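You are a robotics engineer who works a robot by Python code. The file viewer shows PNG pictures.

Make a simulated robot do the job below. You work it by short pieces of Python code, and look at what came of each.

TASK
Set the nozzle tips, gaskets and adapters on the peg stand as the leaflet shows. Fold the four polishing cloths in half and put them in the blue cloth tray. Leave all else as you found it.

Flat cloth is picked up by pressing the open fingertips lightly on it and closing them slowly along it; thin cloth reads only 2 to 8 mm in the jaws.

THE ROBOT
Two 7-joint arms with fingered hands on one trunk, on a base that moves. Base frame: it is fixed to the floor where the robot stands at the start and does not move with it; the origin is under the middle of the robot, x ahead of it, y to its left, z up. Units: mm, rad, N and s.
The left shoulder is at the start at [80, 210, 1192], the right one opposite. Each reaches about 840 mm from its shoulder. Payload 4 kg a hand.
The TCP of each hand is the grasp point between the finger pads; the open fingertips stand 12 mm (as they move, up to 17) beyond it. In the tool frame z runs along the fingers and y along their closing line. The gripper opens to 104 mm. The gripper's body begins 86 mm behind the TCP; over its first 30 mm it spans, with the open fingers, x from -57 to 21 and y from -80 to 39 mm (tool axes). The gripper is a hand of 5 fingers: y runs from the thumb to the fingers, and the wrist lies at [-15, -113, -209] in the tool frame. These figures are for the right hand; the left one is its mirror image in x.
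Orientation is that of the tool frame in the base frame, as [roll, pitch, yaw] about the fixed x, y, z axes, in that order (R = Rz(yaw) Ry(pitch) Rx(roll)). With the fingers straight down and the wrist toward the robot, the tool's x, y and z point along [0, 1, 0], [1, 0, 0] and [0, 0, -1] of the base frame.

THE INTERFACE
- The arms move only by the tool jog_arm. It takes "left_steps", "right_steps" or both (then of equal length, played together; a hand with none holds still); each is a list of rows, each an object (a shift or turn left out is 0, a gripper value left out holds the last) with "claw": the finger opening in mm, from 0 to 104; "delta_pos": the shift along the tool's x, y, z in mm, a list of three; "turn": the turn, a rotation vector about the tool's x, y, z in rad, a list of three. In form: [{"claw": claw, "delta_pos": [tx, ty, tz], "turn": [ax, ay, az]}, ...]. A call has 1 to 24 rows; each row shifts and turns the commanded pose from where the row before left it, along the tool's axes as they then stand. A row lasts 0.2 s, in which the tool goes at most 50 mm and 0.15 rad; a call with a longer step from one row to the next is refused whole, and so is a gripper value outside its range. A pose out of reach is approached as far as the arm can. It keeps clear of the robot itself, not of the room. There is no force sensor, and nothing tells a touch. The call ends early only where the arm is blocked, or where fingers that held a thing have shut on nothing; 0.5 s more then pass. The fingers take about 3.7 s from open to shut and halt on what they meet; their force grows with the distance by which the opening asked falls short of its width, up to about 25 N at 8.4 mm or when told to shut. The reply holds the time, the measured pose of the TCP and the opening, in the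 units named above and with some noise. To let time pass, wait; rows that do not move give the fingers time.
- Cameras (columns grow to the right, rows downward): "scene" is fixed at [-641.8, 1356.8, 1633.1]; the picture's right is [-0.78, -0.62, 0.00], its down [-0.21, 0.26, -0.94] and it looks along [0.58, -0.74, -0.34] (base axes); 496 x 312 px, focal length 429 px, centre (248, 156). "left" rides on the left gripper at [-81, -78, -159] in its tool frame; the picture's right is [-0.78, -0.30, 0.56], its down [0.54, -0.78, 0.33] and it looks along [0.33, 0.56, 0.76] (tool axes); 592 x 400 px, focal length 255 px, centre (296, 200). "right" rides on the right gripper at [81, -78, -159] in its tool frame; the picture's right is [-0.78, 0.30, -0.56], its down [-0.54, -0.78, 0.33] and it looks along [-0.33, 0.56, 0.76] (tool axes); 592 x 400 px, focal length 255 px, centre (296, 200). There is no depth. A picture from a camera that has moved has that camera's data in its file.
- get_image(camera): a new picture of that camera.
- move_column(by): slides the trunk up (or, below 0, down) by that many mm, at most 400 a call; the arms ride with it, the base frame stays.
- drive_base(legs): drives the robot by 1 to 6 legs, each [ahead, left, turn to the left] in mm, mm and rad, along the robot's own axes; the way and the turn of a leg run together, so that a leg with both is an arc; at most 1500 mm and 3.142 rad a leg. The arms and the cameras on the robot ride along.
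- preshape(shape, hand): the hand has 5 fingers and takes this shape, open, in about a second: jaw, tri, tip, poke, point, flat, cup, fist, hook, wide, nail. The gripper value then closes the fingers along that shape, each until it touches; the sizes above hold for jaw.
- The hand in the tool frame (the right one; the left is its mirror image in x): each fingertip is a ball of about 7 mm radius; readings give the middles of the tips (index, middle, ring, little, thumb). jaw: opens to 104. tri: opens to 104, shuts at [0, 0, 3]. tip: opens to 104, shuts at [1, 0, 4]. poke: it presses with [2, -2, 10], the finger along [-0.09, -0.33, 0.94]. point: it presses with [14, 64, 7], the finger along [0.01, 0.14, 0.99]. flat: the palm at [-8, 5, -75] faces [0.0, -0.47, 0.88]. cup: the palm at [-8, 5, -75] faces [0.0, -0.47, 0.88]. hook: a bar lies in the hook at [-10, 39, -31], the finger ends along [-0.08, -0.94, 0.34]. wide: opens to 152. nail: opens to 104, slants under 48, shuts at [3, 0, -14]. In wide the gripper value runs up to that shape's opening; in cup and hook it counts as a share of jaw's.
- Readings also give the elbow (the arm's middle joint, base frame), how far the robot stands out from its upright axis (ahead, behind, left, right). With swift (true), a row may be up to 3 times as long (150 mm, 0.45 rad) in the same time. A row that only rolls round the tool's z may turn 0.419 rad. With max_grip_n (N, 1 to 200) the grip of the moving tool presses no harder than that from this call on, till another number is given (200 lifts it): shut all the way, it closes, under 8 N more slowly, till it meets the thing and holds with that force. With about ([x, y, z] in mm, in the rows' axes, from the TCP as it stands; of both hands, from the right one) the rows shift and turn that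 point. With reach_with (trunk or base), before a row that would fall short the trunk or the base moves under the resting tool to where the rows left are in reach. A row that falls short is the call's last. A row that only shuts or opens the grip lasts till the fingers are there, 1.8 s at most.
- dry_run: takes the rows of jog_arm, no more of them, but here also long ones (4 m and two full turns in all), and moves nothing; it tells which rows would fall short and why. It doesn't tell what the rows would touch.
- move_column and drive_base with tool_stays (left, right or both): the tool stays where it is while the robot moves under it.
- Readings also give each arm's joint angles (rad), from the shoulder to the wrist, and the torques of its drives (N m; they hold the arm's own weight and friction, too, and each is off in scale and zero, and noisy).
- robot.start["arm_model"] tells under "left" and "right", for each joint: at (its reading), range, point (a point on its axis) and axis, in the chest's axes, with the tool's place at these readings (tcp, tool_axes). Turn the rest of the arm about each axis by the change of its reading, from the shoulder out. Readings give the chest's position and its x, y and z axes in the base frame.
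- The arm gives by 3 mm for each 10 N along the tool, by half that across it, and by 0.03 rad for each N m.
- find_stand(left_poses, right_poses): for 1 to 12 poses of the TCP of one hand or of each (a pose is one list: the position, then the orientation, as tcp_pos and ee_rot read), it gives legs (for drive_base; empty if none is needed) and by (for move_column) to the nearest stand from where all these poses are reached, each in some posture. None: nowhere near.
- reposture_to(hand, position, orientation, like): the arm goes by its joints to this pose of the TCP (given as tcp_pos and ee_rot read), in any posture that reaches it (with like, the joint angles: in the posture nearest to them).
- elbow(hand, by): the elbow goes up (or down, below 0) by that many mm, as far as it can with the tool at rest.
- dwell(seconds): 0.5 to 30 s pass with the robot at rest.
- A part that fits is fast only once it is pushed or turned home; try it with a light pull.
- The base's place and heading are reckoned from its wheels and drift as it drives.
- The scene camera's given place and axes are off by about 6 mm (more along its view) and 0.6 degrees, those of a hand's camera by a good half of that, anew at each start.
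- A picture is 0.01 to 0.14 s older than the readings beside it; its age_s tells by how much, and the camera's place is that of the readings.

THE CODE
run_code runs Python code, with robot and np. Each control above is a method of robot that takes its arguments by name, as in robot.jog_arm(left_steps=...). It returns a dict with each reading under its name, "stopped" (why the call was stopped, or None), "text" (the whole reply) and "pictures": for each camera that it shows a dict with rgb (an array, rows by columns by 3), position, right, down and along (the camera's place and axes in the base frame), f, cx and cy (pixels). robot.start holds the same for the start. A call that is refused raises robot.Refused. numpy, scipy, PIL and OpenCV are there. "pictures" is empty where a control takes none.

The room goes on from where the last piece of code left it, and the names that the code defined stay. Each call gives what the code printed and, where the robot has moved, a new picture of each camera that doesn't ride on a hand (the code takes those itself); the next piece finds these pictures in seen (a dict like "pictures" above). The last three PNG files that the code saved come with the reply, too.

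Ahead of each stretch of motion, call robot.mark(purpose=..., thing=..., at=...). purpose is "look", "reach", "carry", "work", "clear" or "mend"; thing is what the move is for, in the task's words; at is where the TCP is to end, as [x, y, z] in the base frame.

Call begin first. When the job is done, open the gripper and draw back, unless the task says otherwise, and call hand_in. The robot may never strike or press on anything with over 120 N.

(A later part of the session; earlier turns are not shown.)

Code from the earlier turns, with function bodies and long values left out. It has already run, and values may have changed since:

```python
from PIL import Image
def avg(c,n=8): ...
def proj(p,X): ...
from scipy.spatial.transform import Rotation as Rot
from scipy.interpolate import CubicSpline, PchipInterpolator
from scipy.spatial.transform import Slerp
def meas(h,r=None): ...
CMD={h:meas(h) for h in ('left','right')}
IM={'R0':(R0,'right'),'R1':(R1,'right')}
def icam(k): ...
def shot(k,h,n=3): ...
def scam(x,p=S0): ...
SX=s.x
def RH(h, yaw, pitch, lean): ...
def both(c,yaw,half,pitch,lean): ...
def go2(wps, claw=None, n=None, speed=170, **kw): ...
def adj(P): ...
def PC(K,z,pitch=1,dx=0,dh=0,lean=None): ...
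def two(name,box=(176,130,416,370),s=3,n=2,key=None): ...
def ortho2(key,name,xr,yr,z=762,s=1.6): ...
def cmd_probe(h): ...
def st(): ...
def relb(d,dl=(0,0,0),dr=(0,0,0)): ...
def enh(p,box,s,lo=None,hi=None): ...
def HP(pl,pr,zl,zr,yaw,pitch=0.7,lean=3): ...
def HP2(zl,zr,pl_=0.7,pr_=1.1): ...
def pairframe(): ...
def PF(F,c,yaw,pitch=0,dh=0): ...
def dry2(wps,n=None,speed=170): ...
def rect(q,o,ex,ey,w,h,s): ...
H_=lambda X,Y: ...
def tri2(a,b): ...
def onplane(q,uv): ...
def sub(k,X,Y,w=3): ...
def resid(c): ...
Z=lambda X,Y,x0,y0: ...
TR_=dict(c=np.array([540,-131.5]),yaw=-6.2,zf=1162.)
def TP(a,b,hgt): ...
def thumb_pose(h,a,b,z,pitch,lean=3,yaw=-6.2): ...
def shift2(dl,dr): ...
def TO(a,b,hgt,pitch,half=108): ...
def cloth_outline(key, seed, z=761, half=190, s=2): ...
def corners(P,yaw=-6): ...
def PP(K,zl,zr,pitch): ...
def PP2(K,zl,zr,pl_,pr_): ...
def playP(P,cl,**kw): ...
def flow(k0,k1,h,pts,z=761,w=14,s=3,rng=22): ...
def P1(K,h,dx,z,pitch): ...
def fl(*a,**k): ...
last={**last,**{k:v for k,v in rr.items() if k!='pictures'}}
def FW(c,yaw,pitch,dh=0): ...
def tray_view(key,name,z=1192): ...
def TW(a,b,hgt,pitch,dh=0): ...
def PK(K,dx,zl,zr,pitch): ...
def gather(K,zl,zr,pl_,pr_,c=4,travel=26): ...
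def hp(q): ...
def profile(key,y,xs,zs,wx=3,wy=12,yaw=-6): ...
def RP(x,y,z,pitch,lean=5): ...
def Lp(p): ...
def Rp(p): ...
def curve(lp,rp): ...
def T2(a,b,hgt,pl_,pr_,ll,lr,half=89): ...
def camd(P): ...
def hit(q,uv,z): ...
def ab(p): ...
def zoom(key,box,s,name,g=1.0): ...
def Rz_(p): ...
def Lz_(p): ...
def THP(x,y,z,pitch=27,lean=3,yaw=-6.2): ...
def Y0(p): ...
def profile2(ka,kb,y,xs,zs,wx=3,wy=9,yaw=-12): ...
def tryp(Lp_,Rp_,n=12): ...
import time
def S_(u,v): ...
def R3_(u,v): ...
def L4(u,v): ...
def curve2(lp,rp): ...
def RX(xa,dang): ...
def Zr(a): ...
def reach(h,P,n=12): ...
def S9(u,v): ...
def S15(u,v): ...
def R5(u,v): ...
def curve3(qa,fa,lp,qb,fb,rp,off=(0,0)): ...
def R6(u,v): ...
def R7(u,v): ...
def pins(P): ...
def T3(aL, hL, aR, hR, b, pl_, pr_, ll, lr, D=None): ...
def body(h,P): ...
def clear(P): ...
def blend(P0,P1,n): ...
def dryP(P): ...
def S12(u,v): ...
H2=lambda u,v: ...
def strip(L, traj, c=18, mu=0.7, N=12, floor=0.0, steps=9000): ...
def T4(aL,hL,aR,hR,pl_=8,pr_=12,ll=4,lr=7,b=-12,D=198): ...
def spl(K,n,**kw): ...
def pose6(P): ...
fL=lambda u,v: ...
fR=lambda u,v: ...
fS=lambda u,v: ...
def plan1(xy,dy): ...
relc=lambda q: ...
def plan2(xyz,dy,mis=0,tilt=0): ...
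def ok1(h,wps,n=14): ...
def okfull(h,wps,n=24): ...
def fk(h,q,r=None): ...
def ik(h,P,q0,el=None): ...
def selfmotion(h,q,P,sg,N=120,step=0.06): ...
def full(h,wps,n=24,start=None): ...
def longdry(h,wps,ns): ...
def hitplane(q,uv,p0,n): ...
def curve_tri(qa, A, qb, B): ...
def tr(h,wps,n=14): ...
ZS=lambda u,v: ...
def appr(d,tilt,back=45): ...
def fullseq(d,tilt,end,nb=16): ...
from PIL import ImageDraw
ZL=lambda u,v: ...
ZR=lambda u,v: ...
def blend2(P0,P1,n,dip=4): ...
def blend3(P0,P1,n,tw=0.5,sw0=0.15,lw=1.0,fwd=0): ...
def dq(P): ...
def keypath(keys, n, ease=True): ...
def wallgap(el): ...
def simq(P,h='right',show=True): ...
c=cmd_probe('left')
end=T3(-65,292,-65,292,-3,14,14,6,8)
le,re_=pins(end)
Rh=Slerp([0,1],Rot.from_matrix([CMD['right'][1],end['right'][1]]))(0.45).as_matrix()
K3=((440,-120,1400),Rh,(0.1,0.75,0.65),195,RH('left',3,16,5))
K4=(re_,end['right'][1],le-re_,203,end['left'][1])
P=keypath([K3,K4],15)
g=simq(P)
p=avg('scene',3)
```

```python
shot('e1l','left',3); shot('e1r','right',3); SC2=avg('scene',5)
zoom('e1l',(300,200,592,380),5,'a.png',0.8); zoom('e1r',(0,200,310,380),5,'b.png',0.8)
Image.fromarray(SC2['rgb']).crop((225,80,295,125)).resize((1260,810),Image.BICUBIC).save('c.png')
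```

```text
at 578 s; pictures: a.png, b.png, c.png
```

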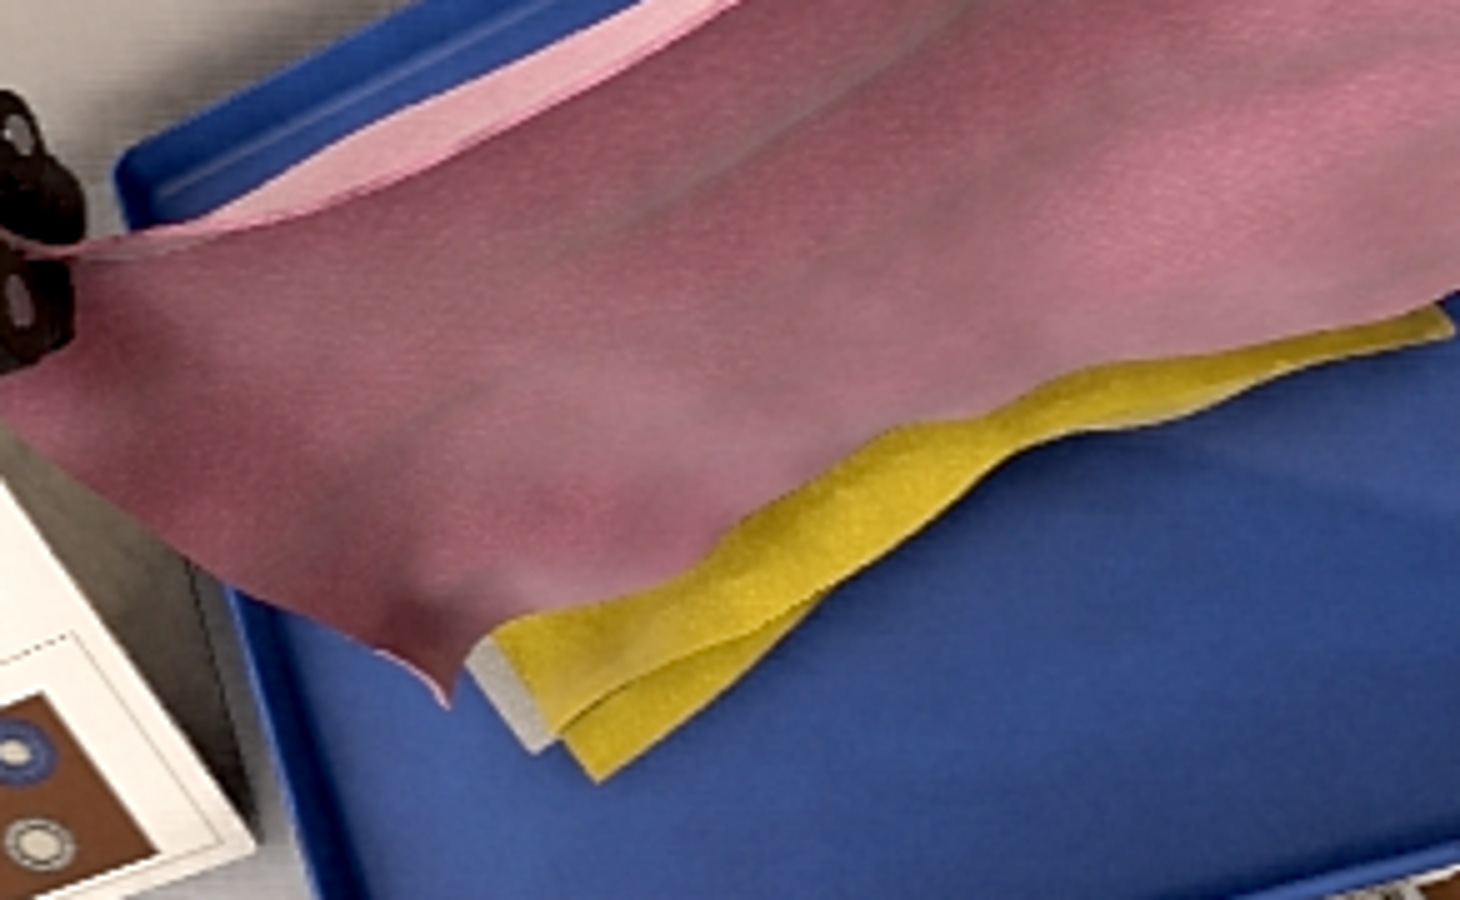

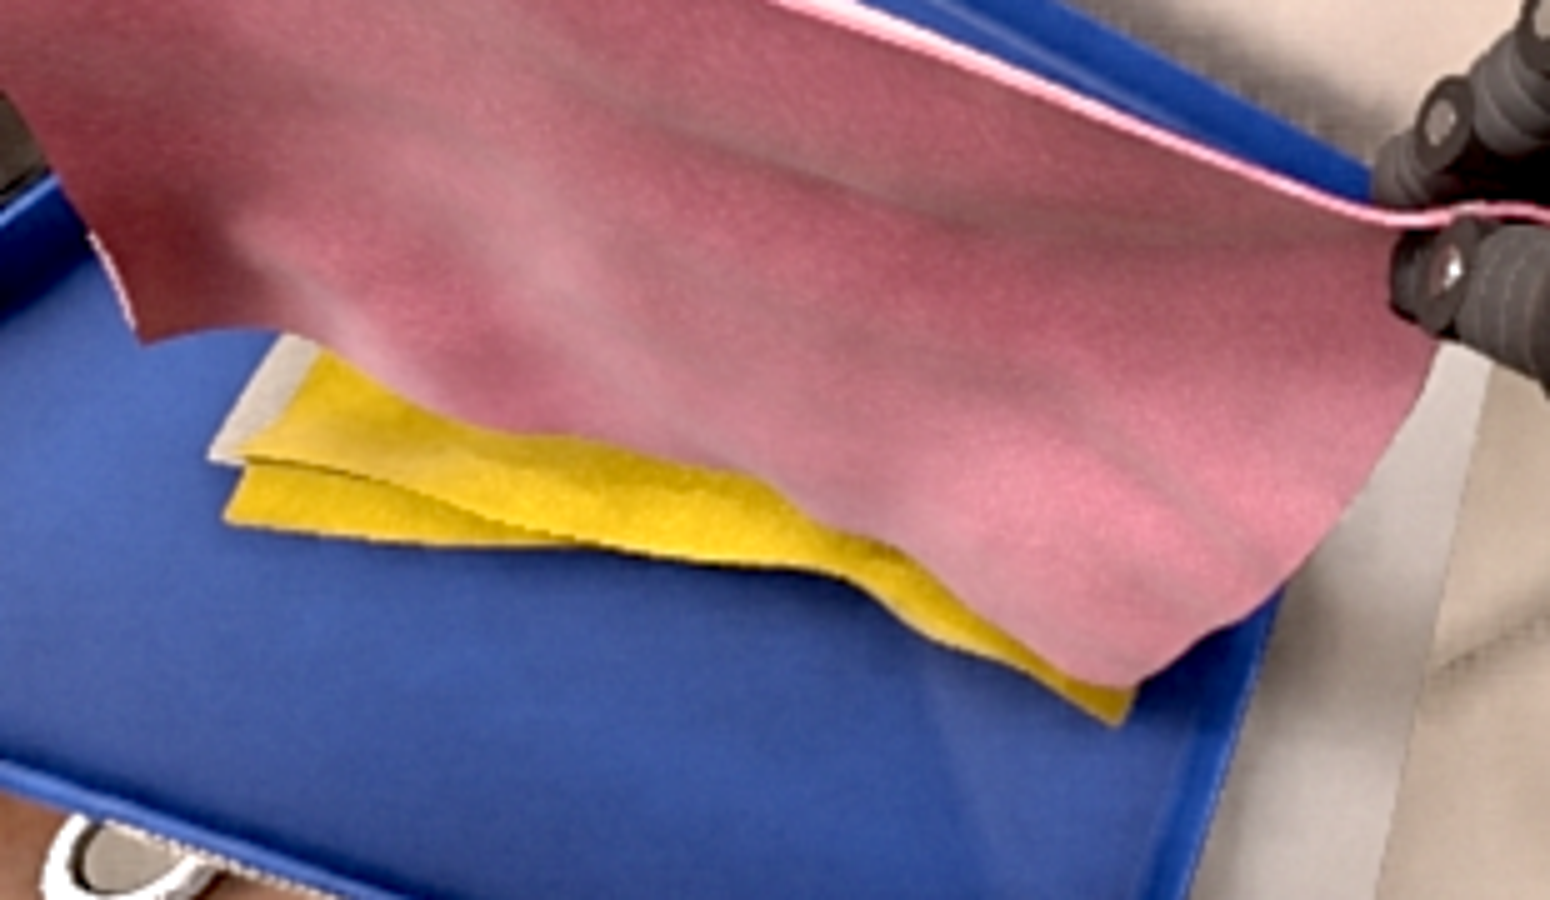

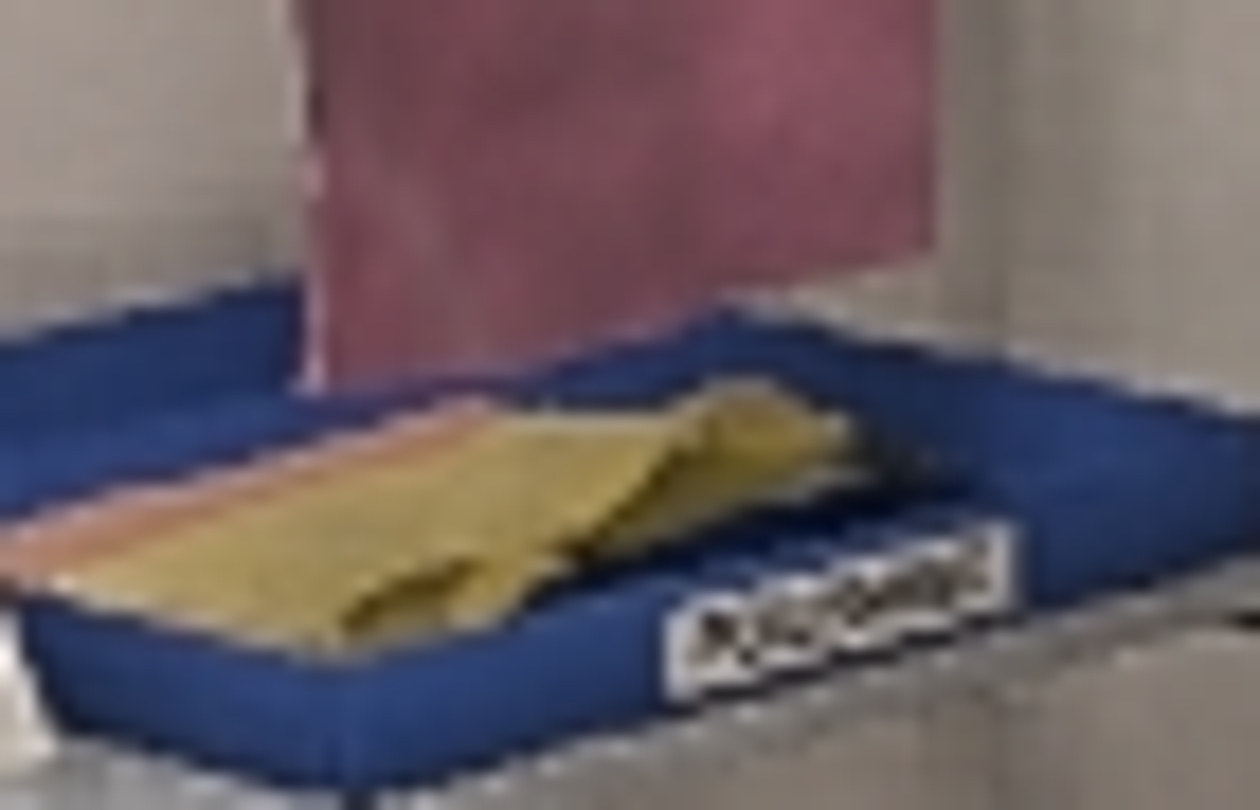

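```python
ql,qr,qs=icam('e1l'),icam('e1r'),scam(SX,SC2)
ZL=lambda u,v:(300+u/5-.5,200+v/5-.5); ZR=lambda u,v:(u/5-.5,200+v/5-.5); ZS=lambda u,v:(225+u/18-.5,80+v/18-.5)
x,e=tri2((ql,ZL(447,712)),(qr,ZR(140,345))); print('BL',ab(x),e,proj(qs,x[None]),ZS(315,392))
x,e=tri2((qs,ZS(940,250)),(qr,ZR(1130,688))); print('BR',ab(x),e)
zb=TP(0,0,65)[2]
print('edge R',[ab(hit(qr,ZR(u,v),zb))[:2].tolist() for u,v in [(140,345),(280,330),(400,390),(500,432),(750,478),(830,528),(900,548),(1000,630),(1080,680),(1130,688),(1200,640)]])
print('edge L',[ab(hit(ql,ZL(u,v),zb))[:2].tolist() for u,v in [(447,712),(500,625),(690,570),(900,425),(1080,370),(1400,310)]])
for a,b in [((600,783),(222,521)),((535,755),(208,459)),((1455,332),(1118,725)),((1020,450),(840,575))]:
    x,e=tri2((ql,ZL(*a)),(qr,ZR(*b))); print(ab(x),e)
print([ab(p_) for p_ in pins({'left':meas('left'),'right':meas('right')})])
```

```text
BL [-78. 108.  65.] [array([-0.2, -0.4]), array([-0.4,  0.4])] [[241.89 102.13]] (242.0, 101.27777777777777)
BR [ -69. -130.   65.] [array([0.4, 0. ]), array([-0.3, -1.4])]
edge R [[-77.0, 108.0], [-64.0, 89.0], [-67.0, 60.0], [-68.0, 36.0], [-57.0, -18.0], [-61.0, -42.0], [-59.0, -60.0], [-68.0, -93.0], [-73.0, -117.0], [-70.0, -131.0], [-52.0, -145.0]]
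edge L [[-78.0, 108.0], [-64.0, 86.0], [-68.0, 38.0], [-56.0, -21.0], [-59.0, -60.0], [-71.0, -115.0]]
[-91.  88.   5.] [array([-0.1, -0.2]), array([-0.1,  0.2])]
[-79. 101.   3.] [array([-0.1, -0.2]), array([-0.2,  0.2])]
[ -62. -145.    4.] [array([0.1, 0.1]), array([ 0.1, -0.1])]
[-52. -50.   6.] [array([-0.1, -0.2]), array([-0.1,  0.1])]
[array([-65.,  97., 291.]), array([ -66., -105.,  291.])]
at 578 s; pictures: none, as the robot has not moved
```

```python
def plot(Xs,name,fl=18):
    I=Image.new('RGB',(1200,800),'white'); d=ImageDraw.Draw(I); f=lambda p:((p[0]+170)*3,790-p[1]*3)
    for a in range(-150,200,50): d.line([f((a,0)),f((a,260))],fill=(220,220,220)); d.text(f((a,8)),str(a),fill='black')
    d.line([f((-170,fl)),f((200,fl))],fill='gray')
    cols=['red','green','blue','orange','purple','black','cyan','brown']
    for i,X in enumerate(Xs): d.line([f(p) for p in X],fill=cols[i%8],width=2)
    I.save(name)
tr_=[(-55,270,14),(-52,240,14),(-35,212,14),(0,180,14),(40,152,14),(58,132,16),(35,105,22),(0,72,32),(-25,42,42)]
t0=time.time(); Xs=[strip(226,tr_[:k],floor=18,N=16,steps=12000) for k in range(3,10)]
plot(Xs,'a.png'); print([X[-1].round(0).tolist() for X in Xs],[X[:,0].max().round(0) for X in Xs],time.time()-t0)
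```

```text
[[-55.0, 18.0], [-55.0, 18.0], [-55.0, 18.0], [-55.0, 18.0], [-55.0, 18.0], [-55.0, 18.0], [-55.0, 18.0]] [np.float64(16.0), np.float64(37.0), np.float64(60.0), np.float64(74.0), np.float64(75.0), np.float64(65.0), np.float64(62.0)] 5.391176223754883
at 578 s; pictures: a.png
```

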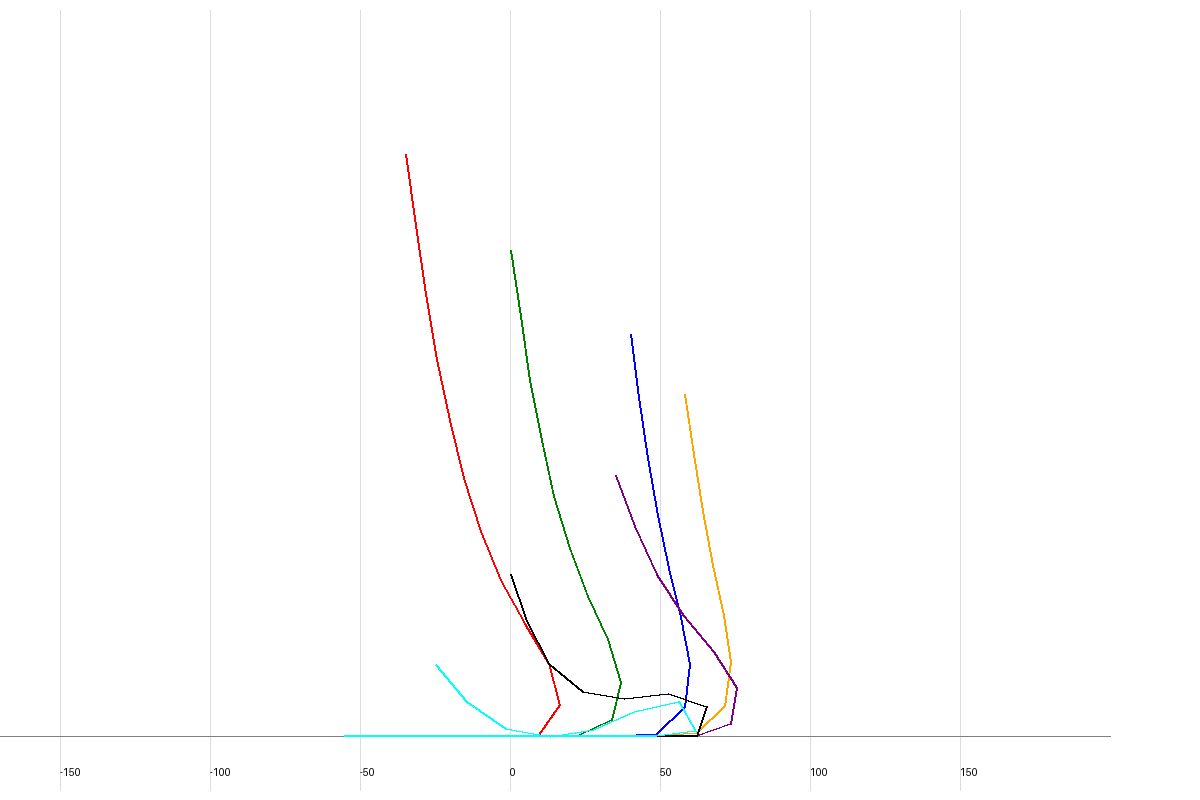

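```python
def spl2(K,n,D=204,b=-3,ll=6,lr=8,ease=True):
    # K rows: aL,hL,aR,hR,pitch ; starts from CMD
    K=np.array(K,float); l0,r0=pins(CMD); A,B=abf(l0),abf(r0)
    K=np.vstack([[A[0],A[2],B[0],B[2],CUR['pitch']],K])
    d=np.maximum(np.maximum(np.linalg.norm(np.diff(K[:,:2],axis=0),axis=1),np.linalg.norm(np.diff(K[:,2:4],axis=0),axis=1)),np.maximum(3*np.abs(np.diff(K[:,4])),3)); s=np.r_[0,np.cumsum(d)]; f=PchipInterpolator(s,K)
    t=np.arange(1,n+1)/n
    if ease:
        a=min(0.3,2/n); tt=np.linspace(0,1,1001); v=np.minimum(1,np.minimum(tt,1-tt)/a+0.15); c=np.r_[0,np.cumsum((v[1:]+v[:-1])/2)]; t=np.interp(t,tt,c/c[-1])
    D0=np.linalg.norm(l0-r0); b0=(A[1]+B[1])/2; out=[]
    for x in t:
        v=f(x*s[-1]); out.append(T3(v[0],v[1],v[2],v[3],b0+(b-b0)*x,v[4],v[4],ll,lr,D0+(D-D0)*x))
    return out
def abf(p):
    t=np.radians(TR_['yaw']); d=p[:2]-TR_['c']; return np.array([d@[np.cos(t),np.sin(t)],d@[-np.sin(t),np.cos(t)],p[2]-TR_['zf']])
CUR={'pitch':14}
KK=[(-47,262,14),(-44,240,14),(-28,210,14),(5,178,15),(45,148,17),(55,132,20),(25,112,26),(-5,82,34),(-22,46,42)]
P=spl2([(a,h,a,h,p) for a,h,p in KK],24,ease=False)
print(dq(P),min(clear(p_)[0] for p_ in P)); simq(P); simq(P,'left')
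```

```text
ok 38
[ 477. -233. 1436.] [ 0.8   1.47 -0.9   1.6   0.94 -1.49  0.7 ] 0.0 [ 152. -429. 1419.] [ 313. -260. 1608.] 42
[ 481. -234. 1410.] [ 0.81  1.41 -0.94  1.62  0.89 -1.44  0.7 ] 0.0 [ 147. -430. 1401.] [ 318. -261. 1581.] 41
[ 492. -235. 1385.] [ 0.81  1.36 -0.98  1.6   0.85 -1.38  0.69] 0.0 [ 144. -427. 1386.] [ 328. -262. 1557.] 43
[ 509. -237. 1364.] [ 0.79  1.32 -1.01  1.56  0.81 -1.32  0.67] 0.0 [ 145. -423. 1376.] [ 344. -264. 1535.] 48
[ 529. -239. 1346.] [ 0.77  1.29 -1.03  1.49  0.78 -1.24  0.64] 0.0 [ 148. -417. 1368.] [ 363. -266. 1515.] 54
[ 551. -242. 1330.] [ 0.74  1.27 -1.05  1.4   0.75 -1.16  0.62] 0.0 [ 153. -409. 1363.] [ 382. -268. 1497.] 62
[ 571. -244. 1313.] [ 0.71  1.24 -1.06  1.33  0.72 -1.07  0.6 ] 0.0 [ 157. -402. 1356.] [ 399. -270. 1476.] 70
[ 575. -244. 1293.] [ 0.74  1.16 -1.1   1.37  0.61 -0.96  0.63] 0.0 [ 144. -401. 1333.] [ 390. -269. 1442.] 69
[ 548. -242. 1279.] [ 0.83  1.03 -1.14  1.54  0.46 -0.92  0.68] 0.0 [ 112. -405. 1300.] [ 352. -265. 1413.] 63
[ 528. -239. 1260.] [ 0.92  0.88 -1.19  1.65  0.29 -0.83  0.7 ] 0.0 [  77. -397. 1264.] [ 321. -261. 1377.] 67
[ 512. -238. 1239.] [ 1.01  0.71 -1.24  1.7   0.12 -0.7   0.7 ] 0.0 [  40. -377. 1230.] [ 295. -258. 1336.] 84
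[ 501. -237. 1214.] [ 1.11  0.53 -1.29  1.7  -0.05 -0.51  0.67] 0.0 [   3. -344. 1200.] [ 276. -256. 1290.] 112
[ 498.  -31. 1436.] [-0.9   1.42  0.73  1.3  -0.81 -1.44 -0.13] 0.0 [ 130.  -24. 1402.] [ 342.   23. 1609.] 445
[ 502.  -31. 1410.] [-0.9   1.36  0.75  1.31 -0.78 -1.4  -0.13] 0.0 [ 125.  -22. 1385.] [ 347.   23. 1582.] 447
[ 513.  -32. 1385.] [-0.89  1.31  0.78  1.29 -0.75 -1.34 -0.13] 0.0 [ 125.  -18. 1372.] [ 358.   22. 1558.] 451
[ 530.  -34. 1364.] [-0.87  1.29  0.8   1.24 -0.73 -1.27 -0.11] 0.0 [ 129.  -11. 1365.] [ 374.   20. 1536.] 458
[ 550.  -36. 1346.] [-0.83  1.27  0.81  1.16 -0.71 -1.19 -0.1 ] 0.0 [ 136.   -4. 1360.] [ 392.   18. 1516.] 466
[ 572.  -38. 1330.] [-0.79  1.27  0.82  1.06 -0.69 -1.1  -0.08] 0.0 [ 145.    4. 1360.] [ 412.   16. 1498.] 475
[ 592.  -41. 1313.] [-0.75  1.26  0.82  0.97 -0.68 -1.   -0.06] 0.0 [ 153.   12. 1357.] [ 428.   14. 1477.] 484
[ 596.  -41. 1293.] [-0.77  1.17  0.83  1.02 -0.63 -0.88 -0.08] 0.0 [ 140.   15. 1333.] [ 420.   15. 1443.] 485
[ 570.  -38. 1278.] [-0.87  1.02  0.85  1.21 -0.54 -0.84 -0.11] 0.0 [ 105.   14. 1295.] [ 382.   19. 1413.] 481
[ 549.  -36. 1260.] [-0.95  0.88  0.86  1.34 -0.46 -0.74 -0.11] 0.0 [  73.   24. 1261.] [ 350.   23. 1378.] 488
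[ 533.  -34. 1238.] [-1.02  0.74  0.89  1.41 -0.41 -0.59 -0.08] 0.0 [  43.   43. 1232.] [ 325.   26. 1337.] 504
[ 522.  -33. 1213.] [-1.09  0.61  0.92  1.41 -0.39 -0.4  -0.02] 0.0 [  18.   63. 1210.] [ 305.   28. 1290.] 522
at 578 s; pictures: scene
```

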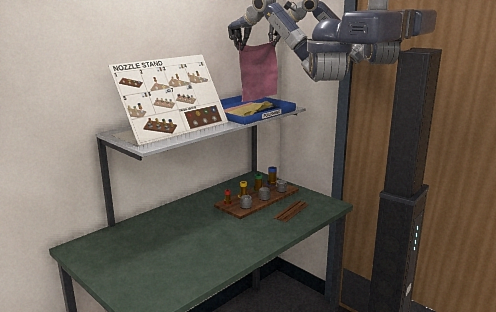

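```python
def run(K,n,cl=0,**kw):
    P=spl2(K,n,**kw); t=dq(P)
    if t!='ok': print(t); return None
    r=playP(P,cl); CUR['pitch']=K[-1][4]; print('gap',round(wallgap(last['right_elbow']))); return r
def look(key,w=1.0):
    time.sleep(w); shot(key+'l','left',2); shot(key+'r','right',2)
    I=Image.new('RGB',(1800,840))
    for i,h in enumerate('lr'):
        b=(292,120,592,400) if h=='l' else (0,120,300,400)
        b=(262,120,562,400) if h=='l' else (30,120,330,400)
        I.paste(Image.fromarray((255*(IM[key+h][0]['rgb']/255.)**0.85).astype(np.uint8)).crop(b).resize((900,840),Image.BICUBIC),(900*i,0))
    I.save('a.png'); IM[key+'s']=avg('scene',3); Image.fromarray(IM[key+'s']['rgb']).crop((210,45,310,125)).resize((1100,880),Image.BICUBIC).save('b.png')
robot.mark(purpose='work',thing='pink cloth',at=TP(-28,-105,208).round(0).tolist())
run([(a,h,a,h,p) for a,h,p in [(-48,264,14),(-44,240,14),(-28,208,14)]],9); look('f0')
```

```text
left tcp [ 518.4  -34.2 1373.7] err [-0.44 -1.85 -0.89] roterr(mrad) [2. 2. 1.] grip 0.0 elbow [122.0, -15.0, 1367.0]
right tcp [ 497.5 -236.7 1374. ] err [-0.17 -0.47 -0.81] roterr(mrad) [ 2.  2. -1.] grip 0.0 elbow [140.0, -426.0, 1382.9]
t 579.8 stopped None chest [-120.8, 5.4, 1459.3]
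gap 44
at 581 s; pictures: scene, a.png, b.png
```

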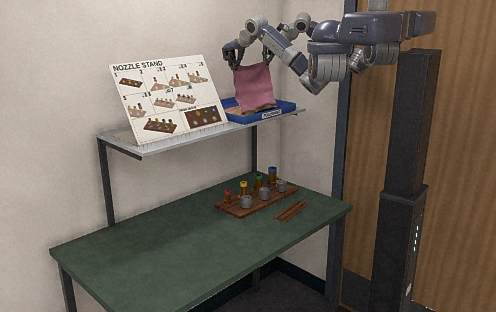

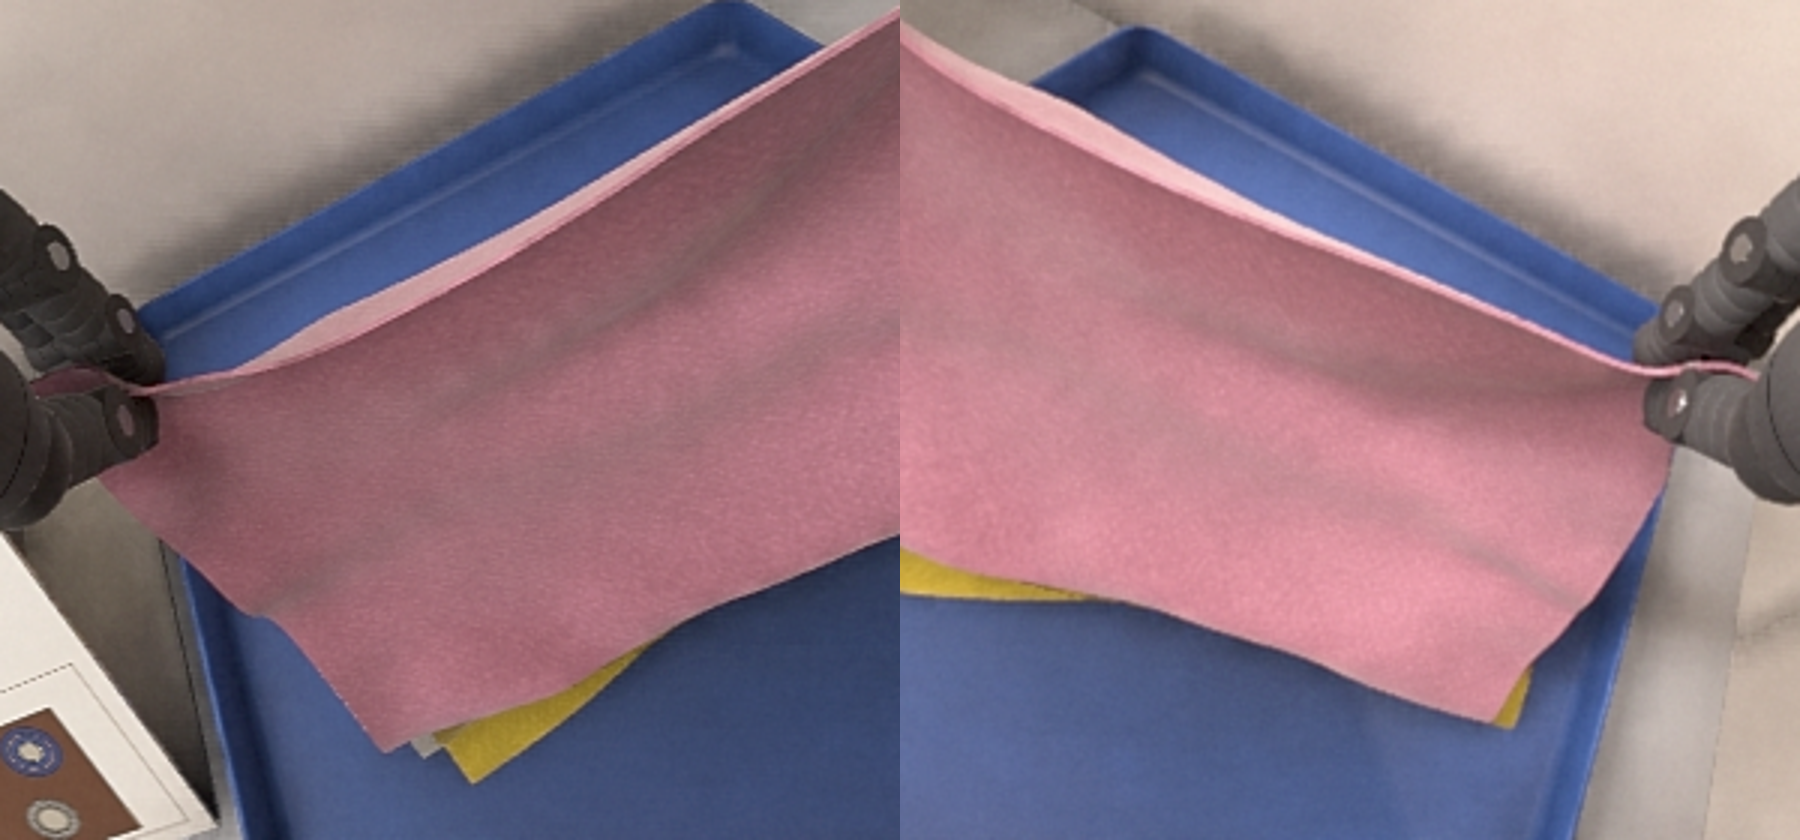

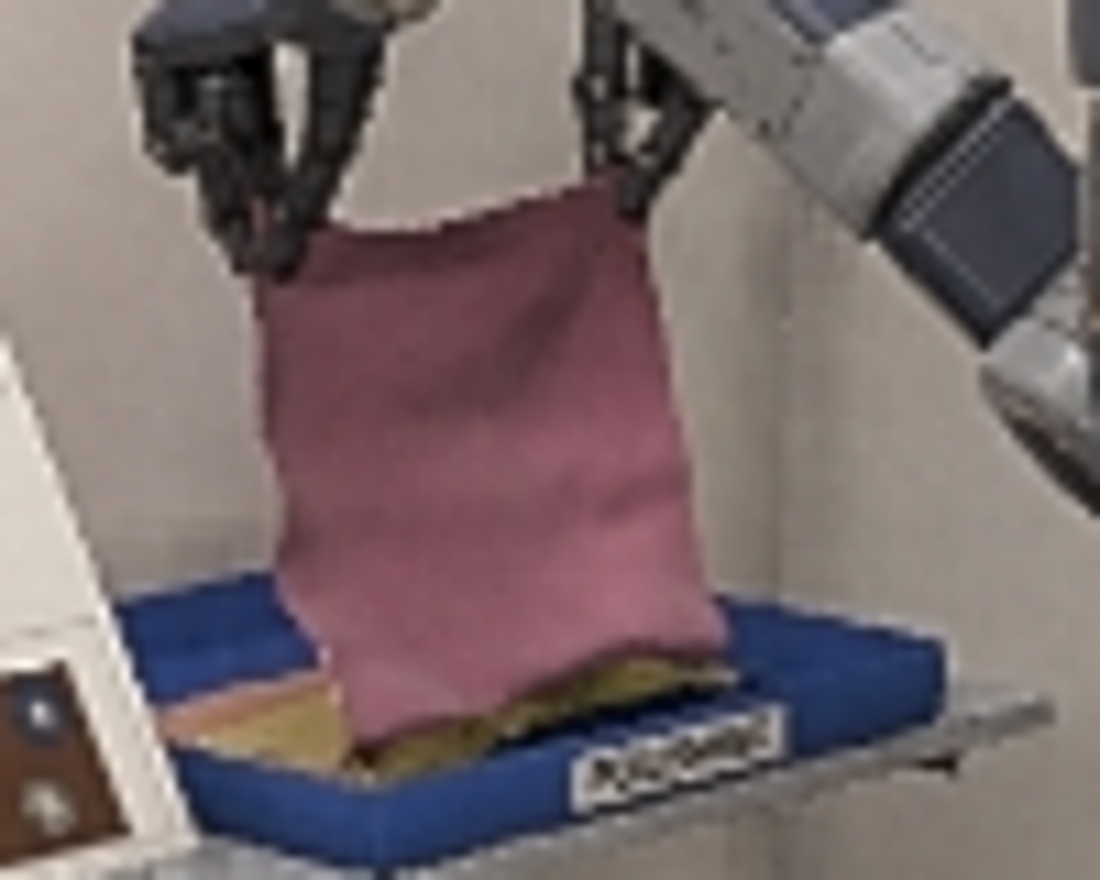

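```python
LL=lambda u,v:(262+u/3-.5,120+v/3-.5); LR=lambda u,v:(30+(u-900)/3-.5,120+v/3-.5); LS=lambda u,v:(210+u/11-.5,45+v/11-.5)
ql,qr,qs=icam('f0l'),icam('f0r'),scam(SX,IM['f0s'])
for nm,a,b in [('BL',(ql,LL(385,753)),(qs,LS(357,745))),('BR',(qr,LR(1495,722)),(qs,LS(733,655)))]:
    x,e=tri2(a,b); print(nm,ab(x),e)
robot.mark(purpose='work',thing='pink cloth',at=TP(42,-105,140).round(0).tolist())
run([(a,h,a,h,p) for a,h,p in [(0,178,15),(30,150,17),(40,136,19)]],7); look('f1')
```

```text
BL [-78. 109.  22.] [array([0.7, 0.5]), array([-0.2, -0.1])]
BR [ -63. -135.   14.] [array([-0.6, -2.2]), array([0.5, 0. ])]
left tcp [ 584.8  -42.  1302.1] err [-1.24 -2.35 -0.64] roterr(mrad) [-2.  2. -3.] grip 0.0 elbow [138.0, 12.0, 1338.0]
right tcp [ 563.  -243.5 1302.2] err [-1.84  0.03 -0.85] roterr(mrad) [0. 3. 0.] grip 0.0 elbow [142.0, -406.0, 1345.0]
t 582.5 stopped None chest [-120.9, 5.7, 1460.2]
gap 64
at 583 s; pictures: scene, a.png, b.png
```

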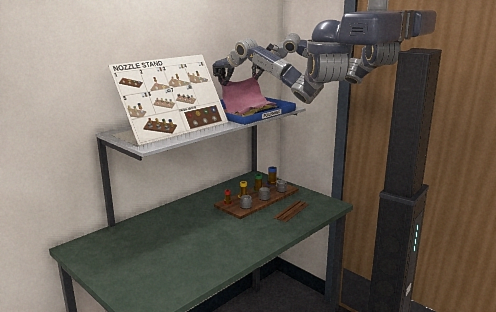

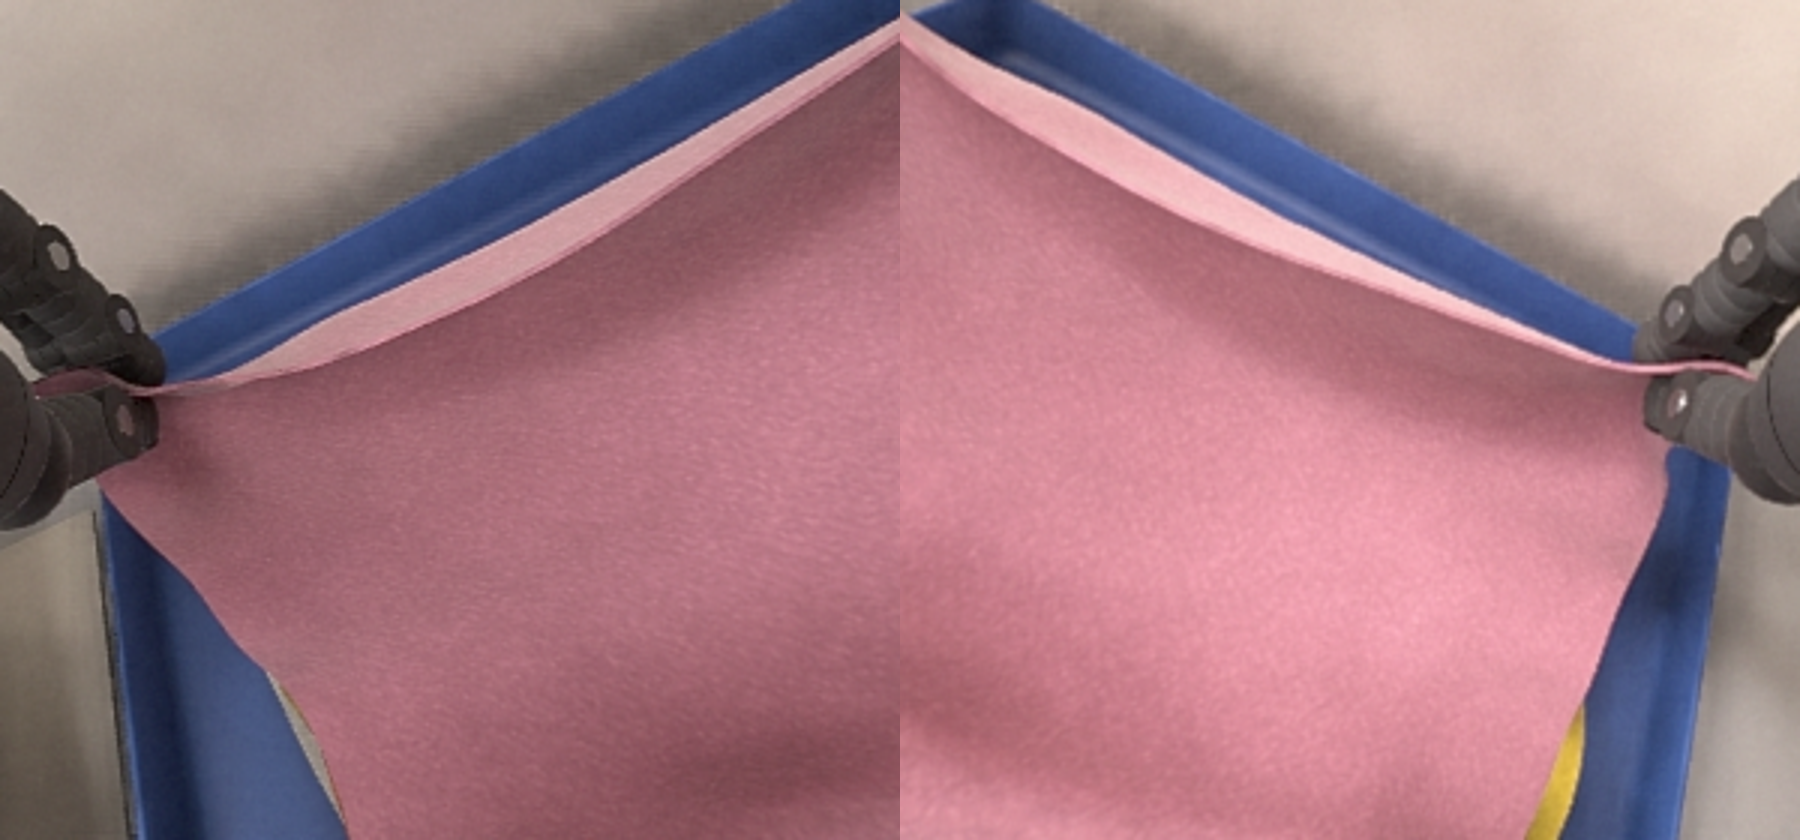

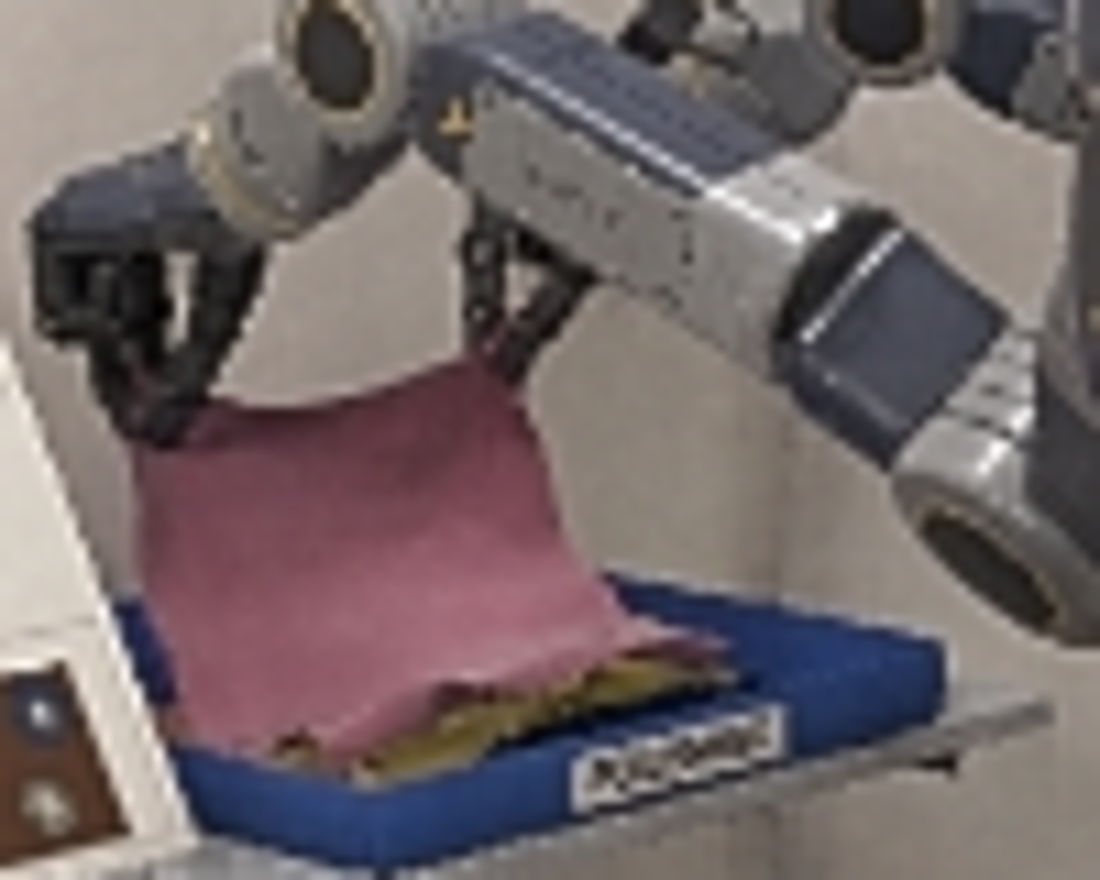

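```python
robot.mark(purpose='work',thing='pink cloth',at=TP(-30,-116,62).round(0).tolist())
run([(12,119,17,119,25),(-22,90,-11,90,33),(-41,62,-27,60,40)],10,b=-13); look('f2')
```

```text
left tcp [ 502.4  -42.8 1228.2] err [-0.18 -1.89 -0.78] roterr(mrad) [-1. -2. -4.] grip 0.0 elbow [1.0, 50.0, 1214.0]
right tcp [ 494.3 -246.5 1227.6] err [-0.96 -0.76 -0.01] roterr(mrad) [-2. -2.  0.] grip 0.0 elbow [2.0, -377.0, 1220.0]
t 585.4 stopped None chest [-121.9, 5.7, 1459.8]
gap 80
at 586 s; pictures: scene, a.png, b.png
```

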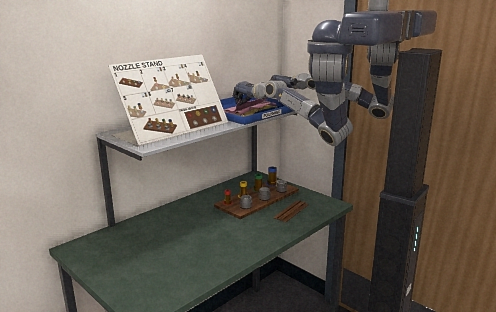

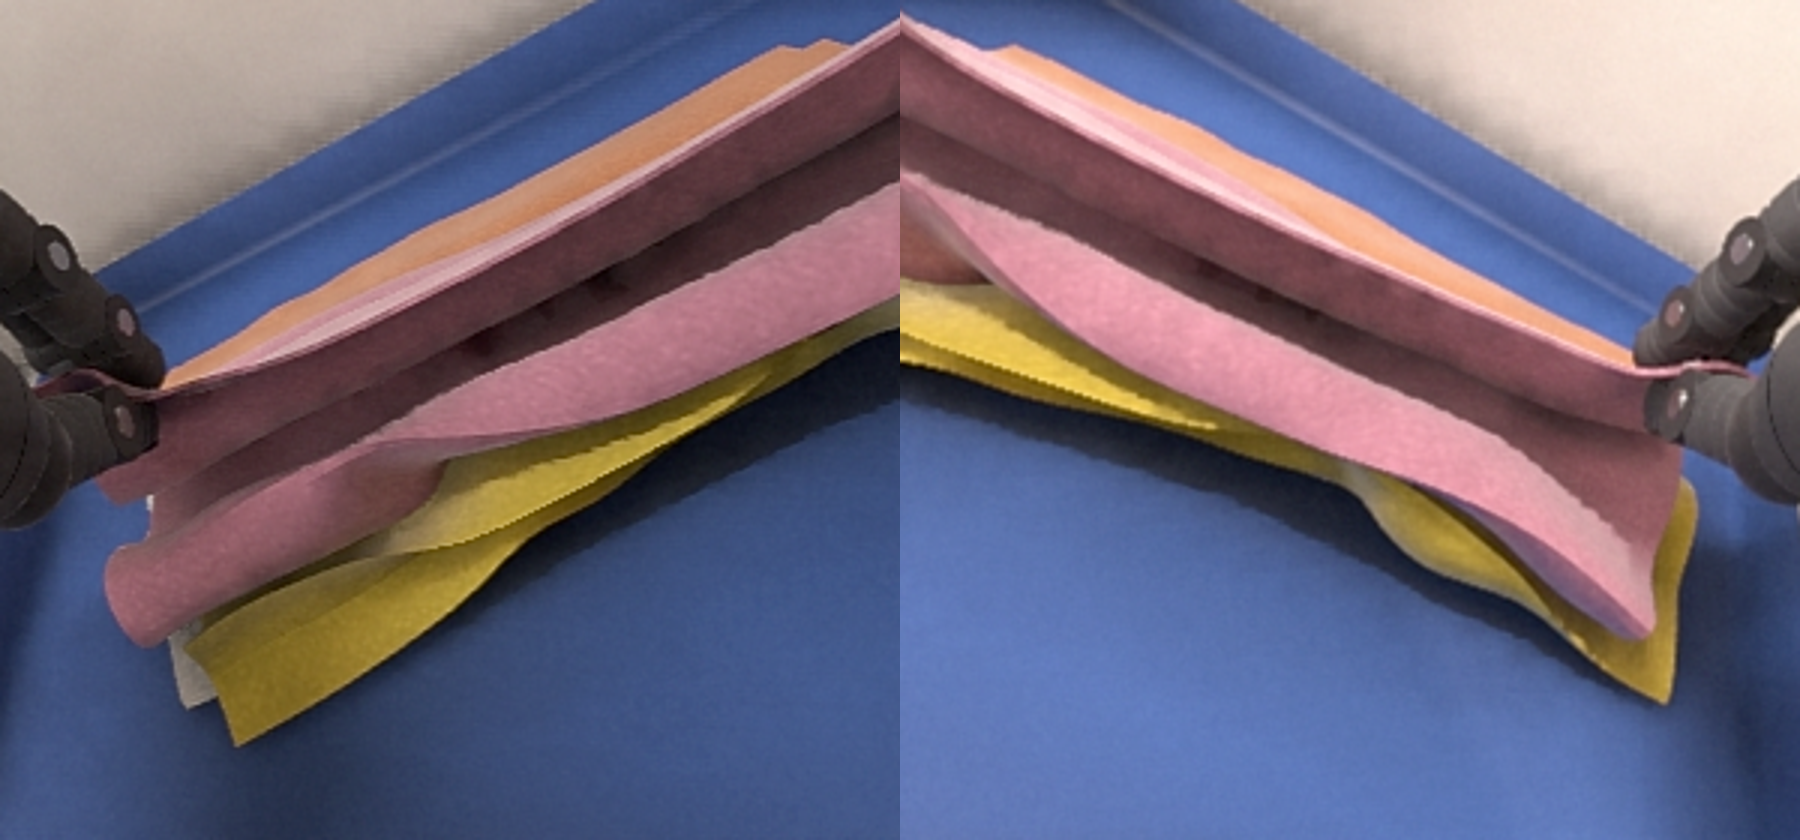

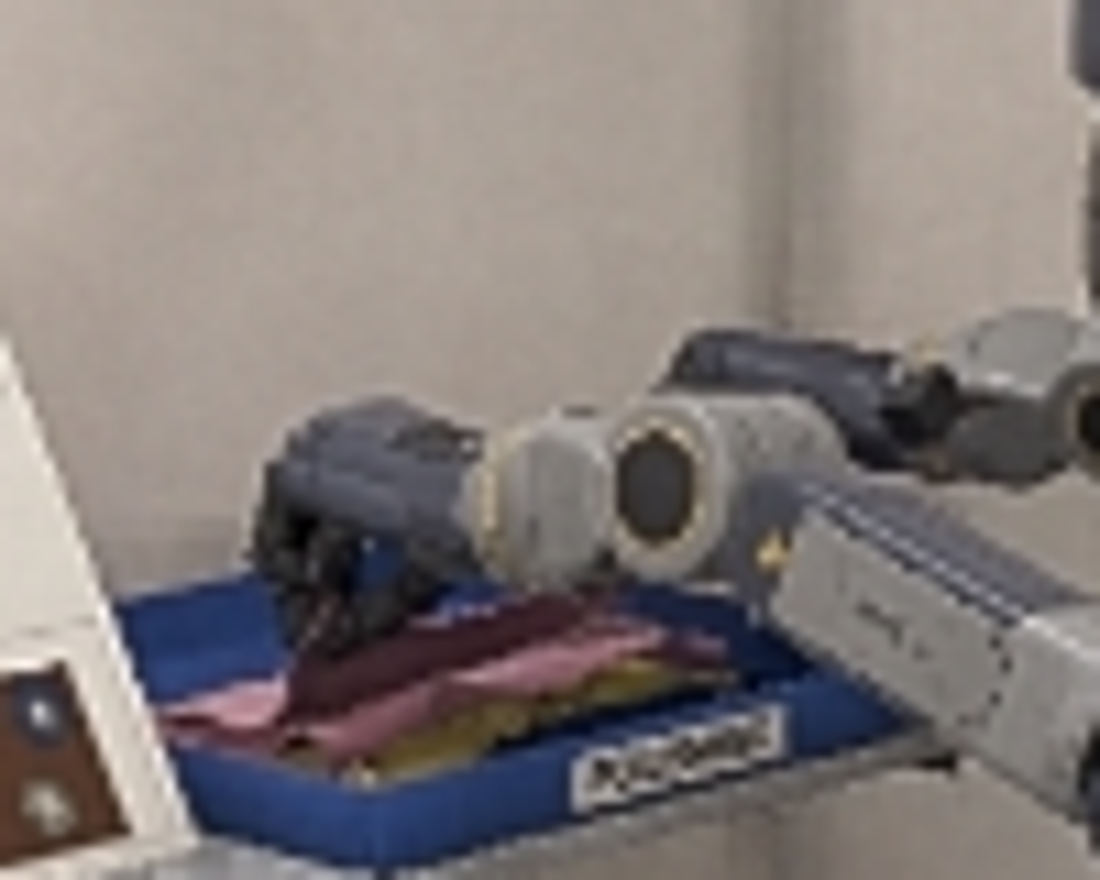

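```python
shot('f2l','left',5); shot('f2r','right',5)
zoom('f2l',(280,230,450,380),7,'a.png',0.8); zoom('f2r',(0,110,170,270),7,'b.png',0.8)
I=Image.new('RGB',(1776,800))
for i,k in enumerate(['f0l','f1l']): I.paste(Image.fromarray(IM[k][0]['rgb']).crop((296,200,518,400)).resize((888,800),Image.BICUBIC),(888*i,0))
I.save('c.png')
```

```text
at 586 s; pictures: a.png, b.png, c.png
```

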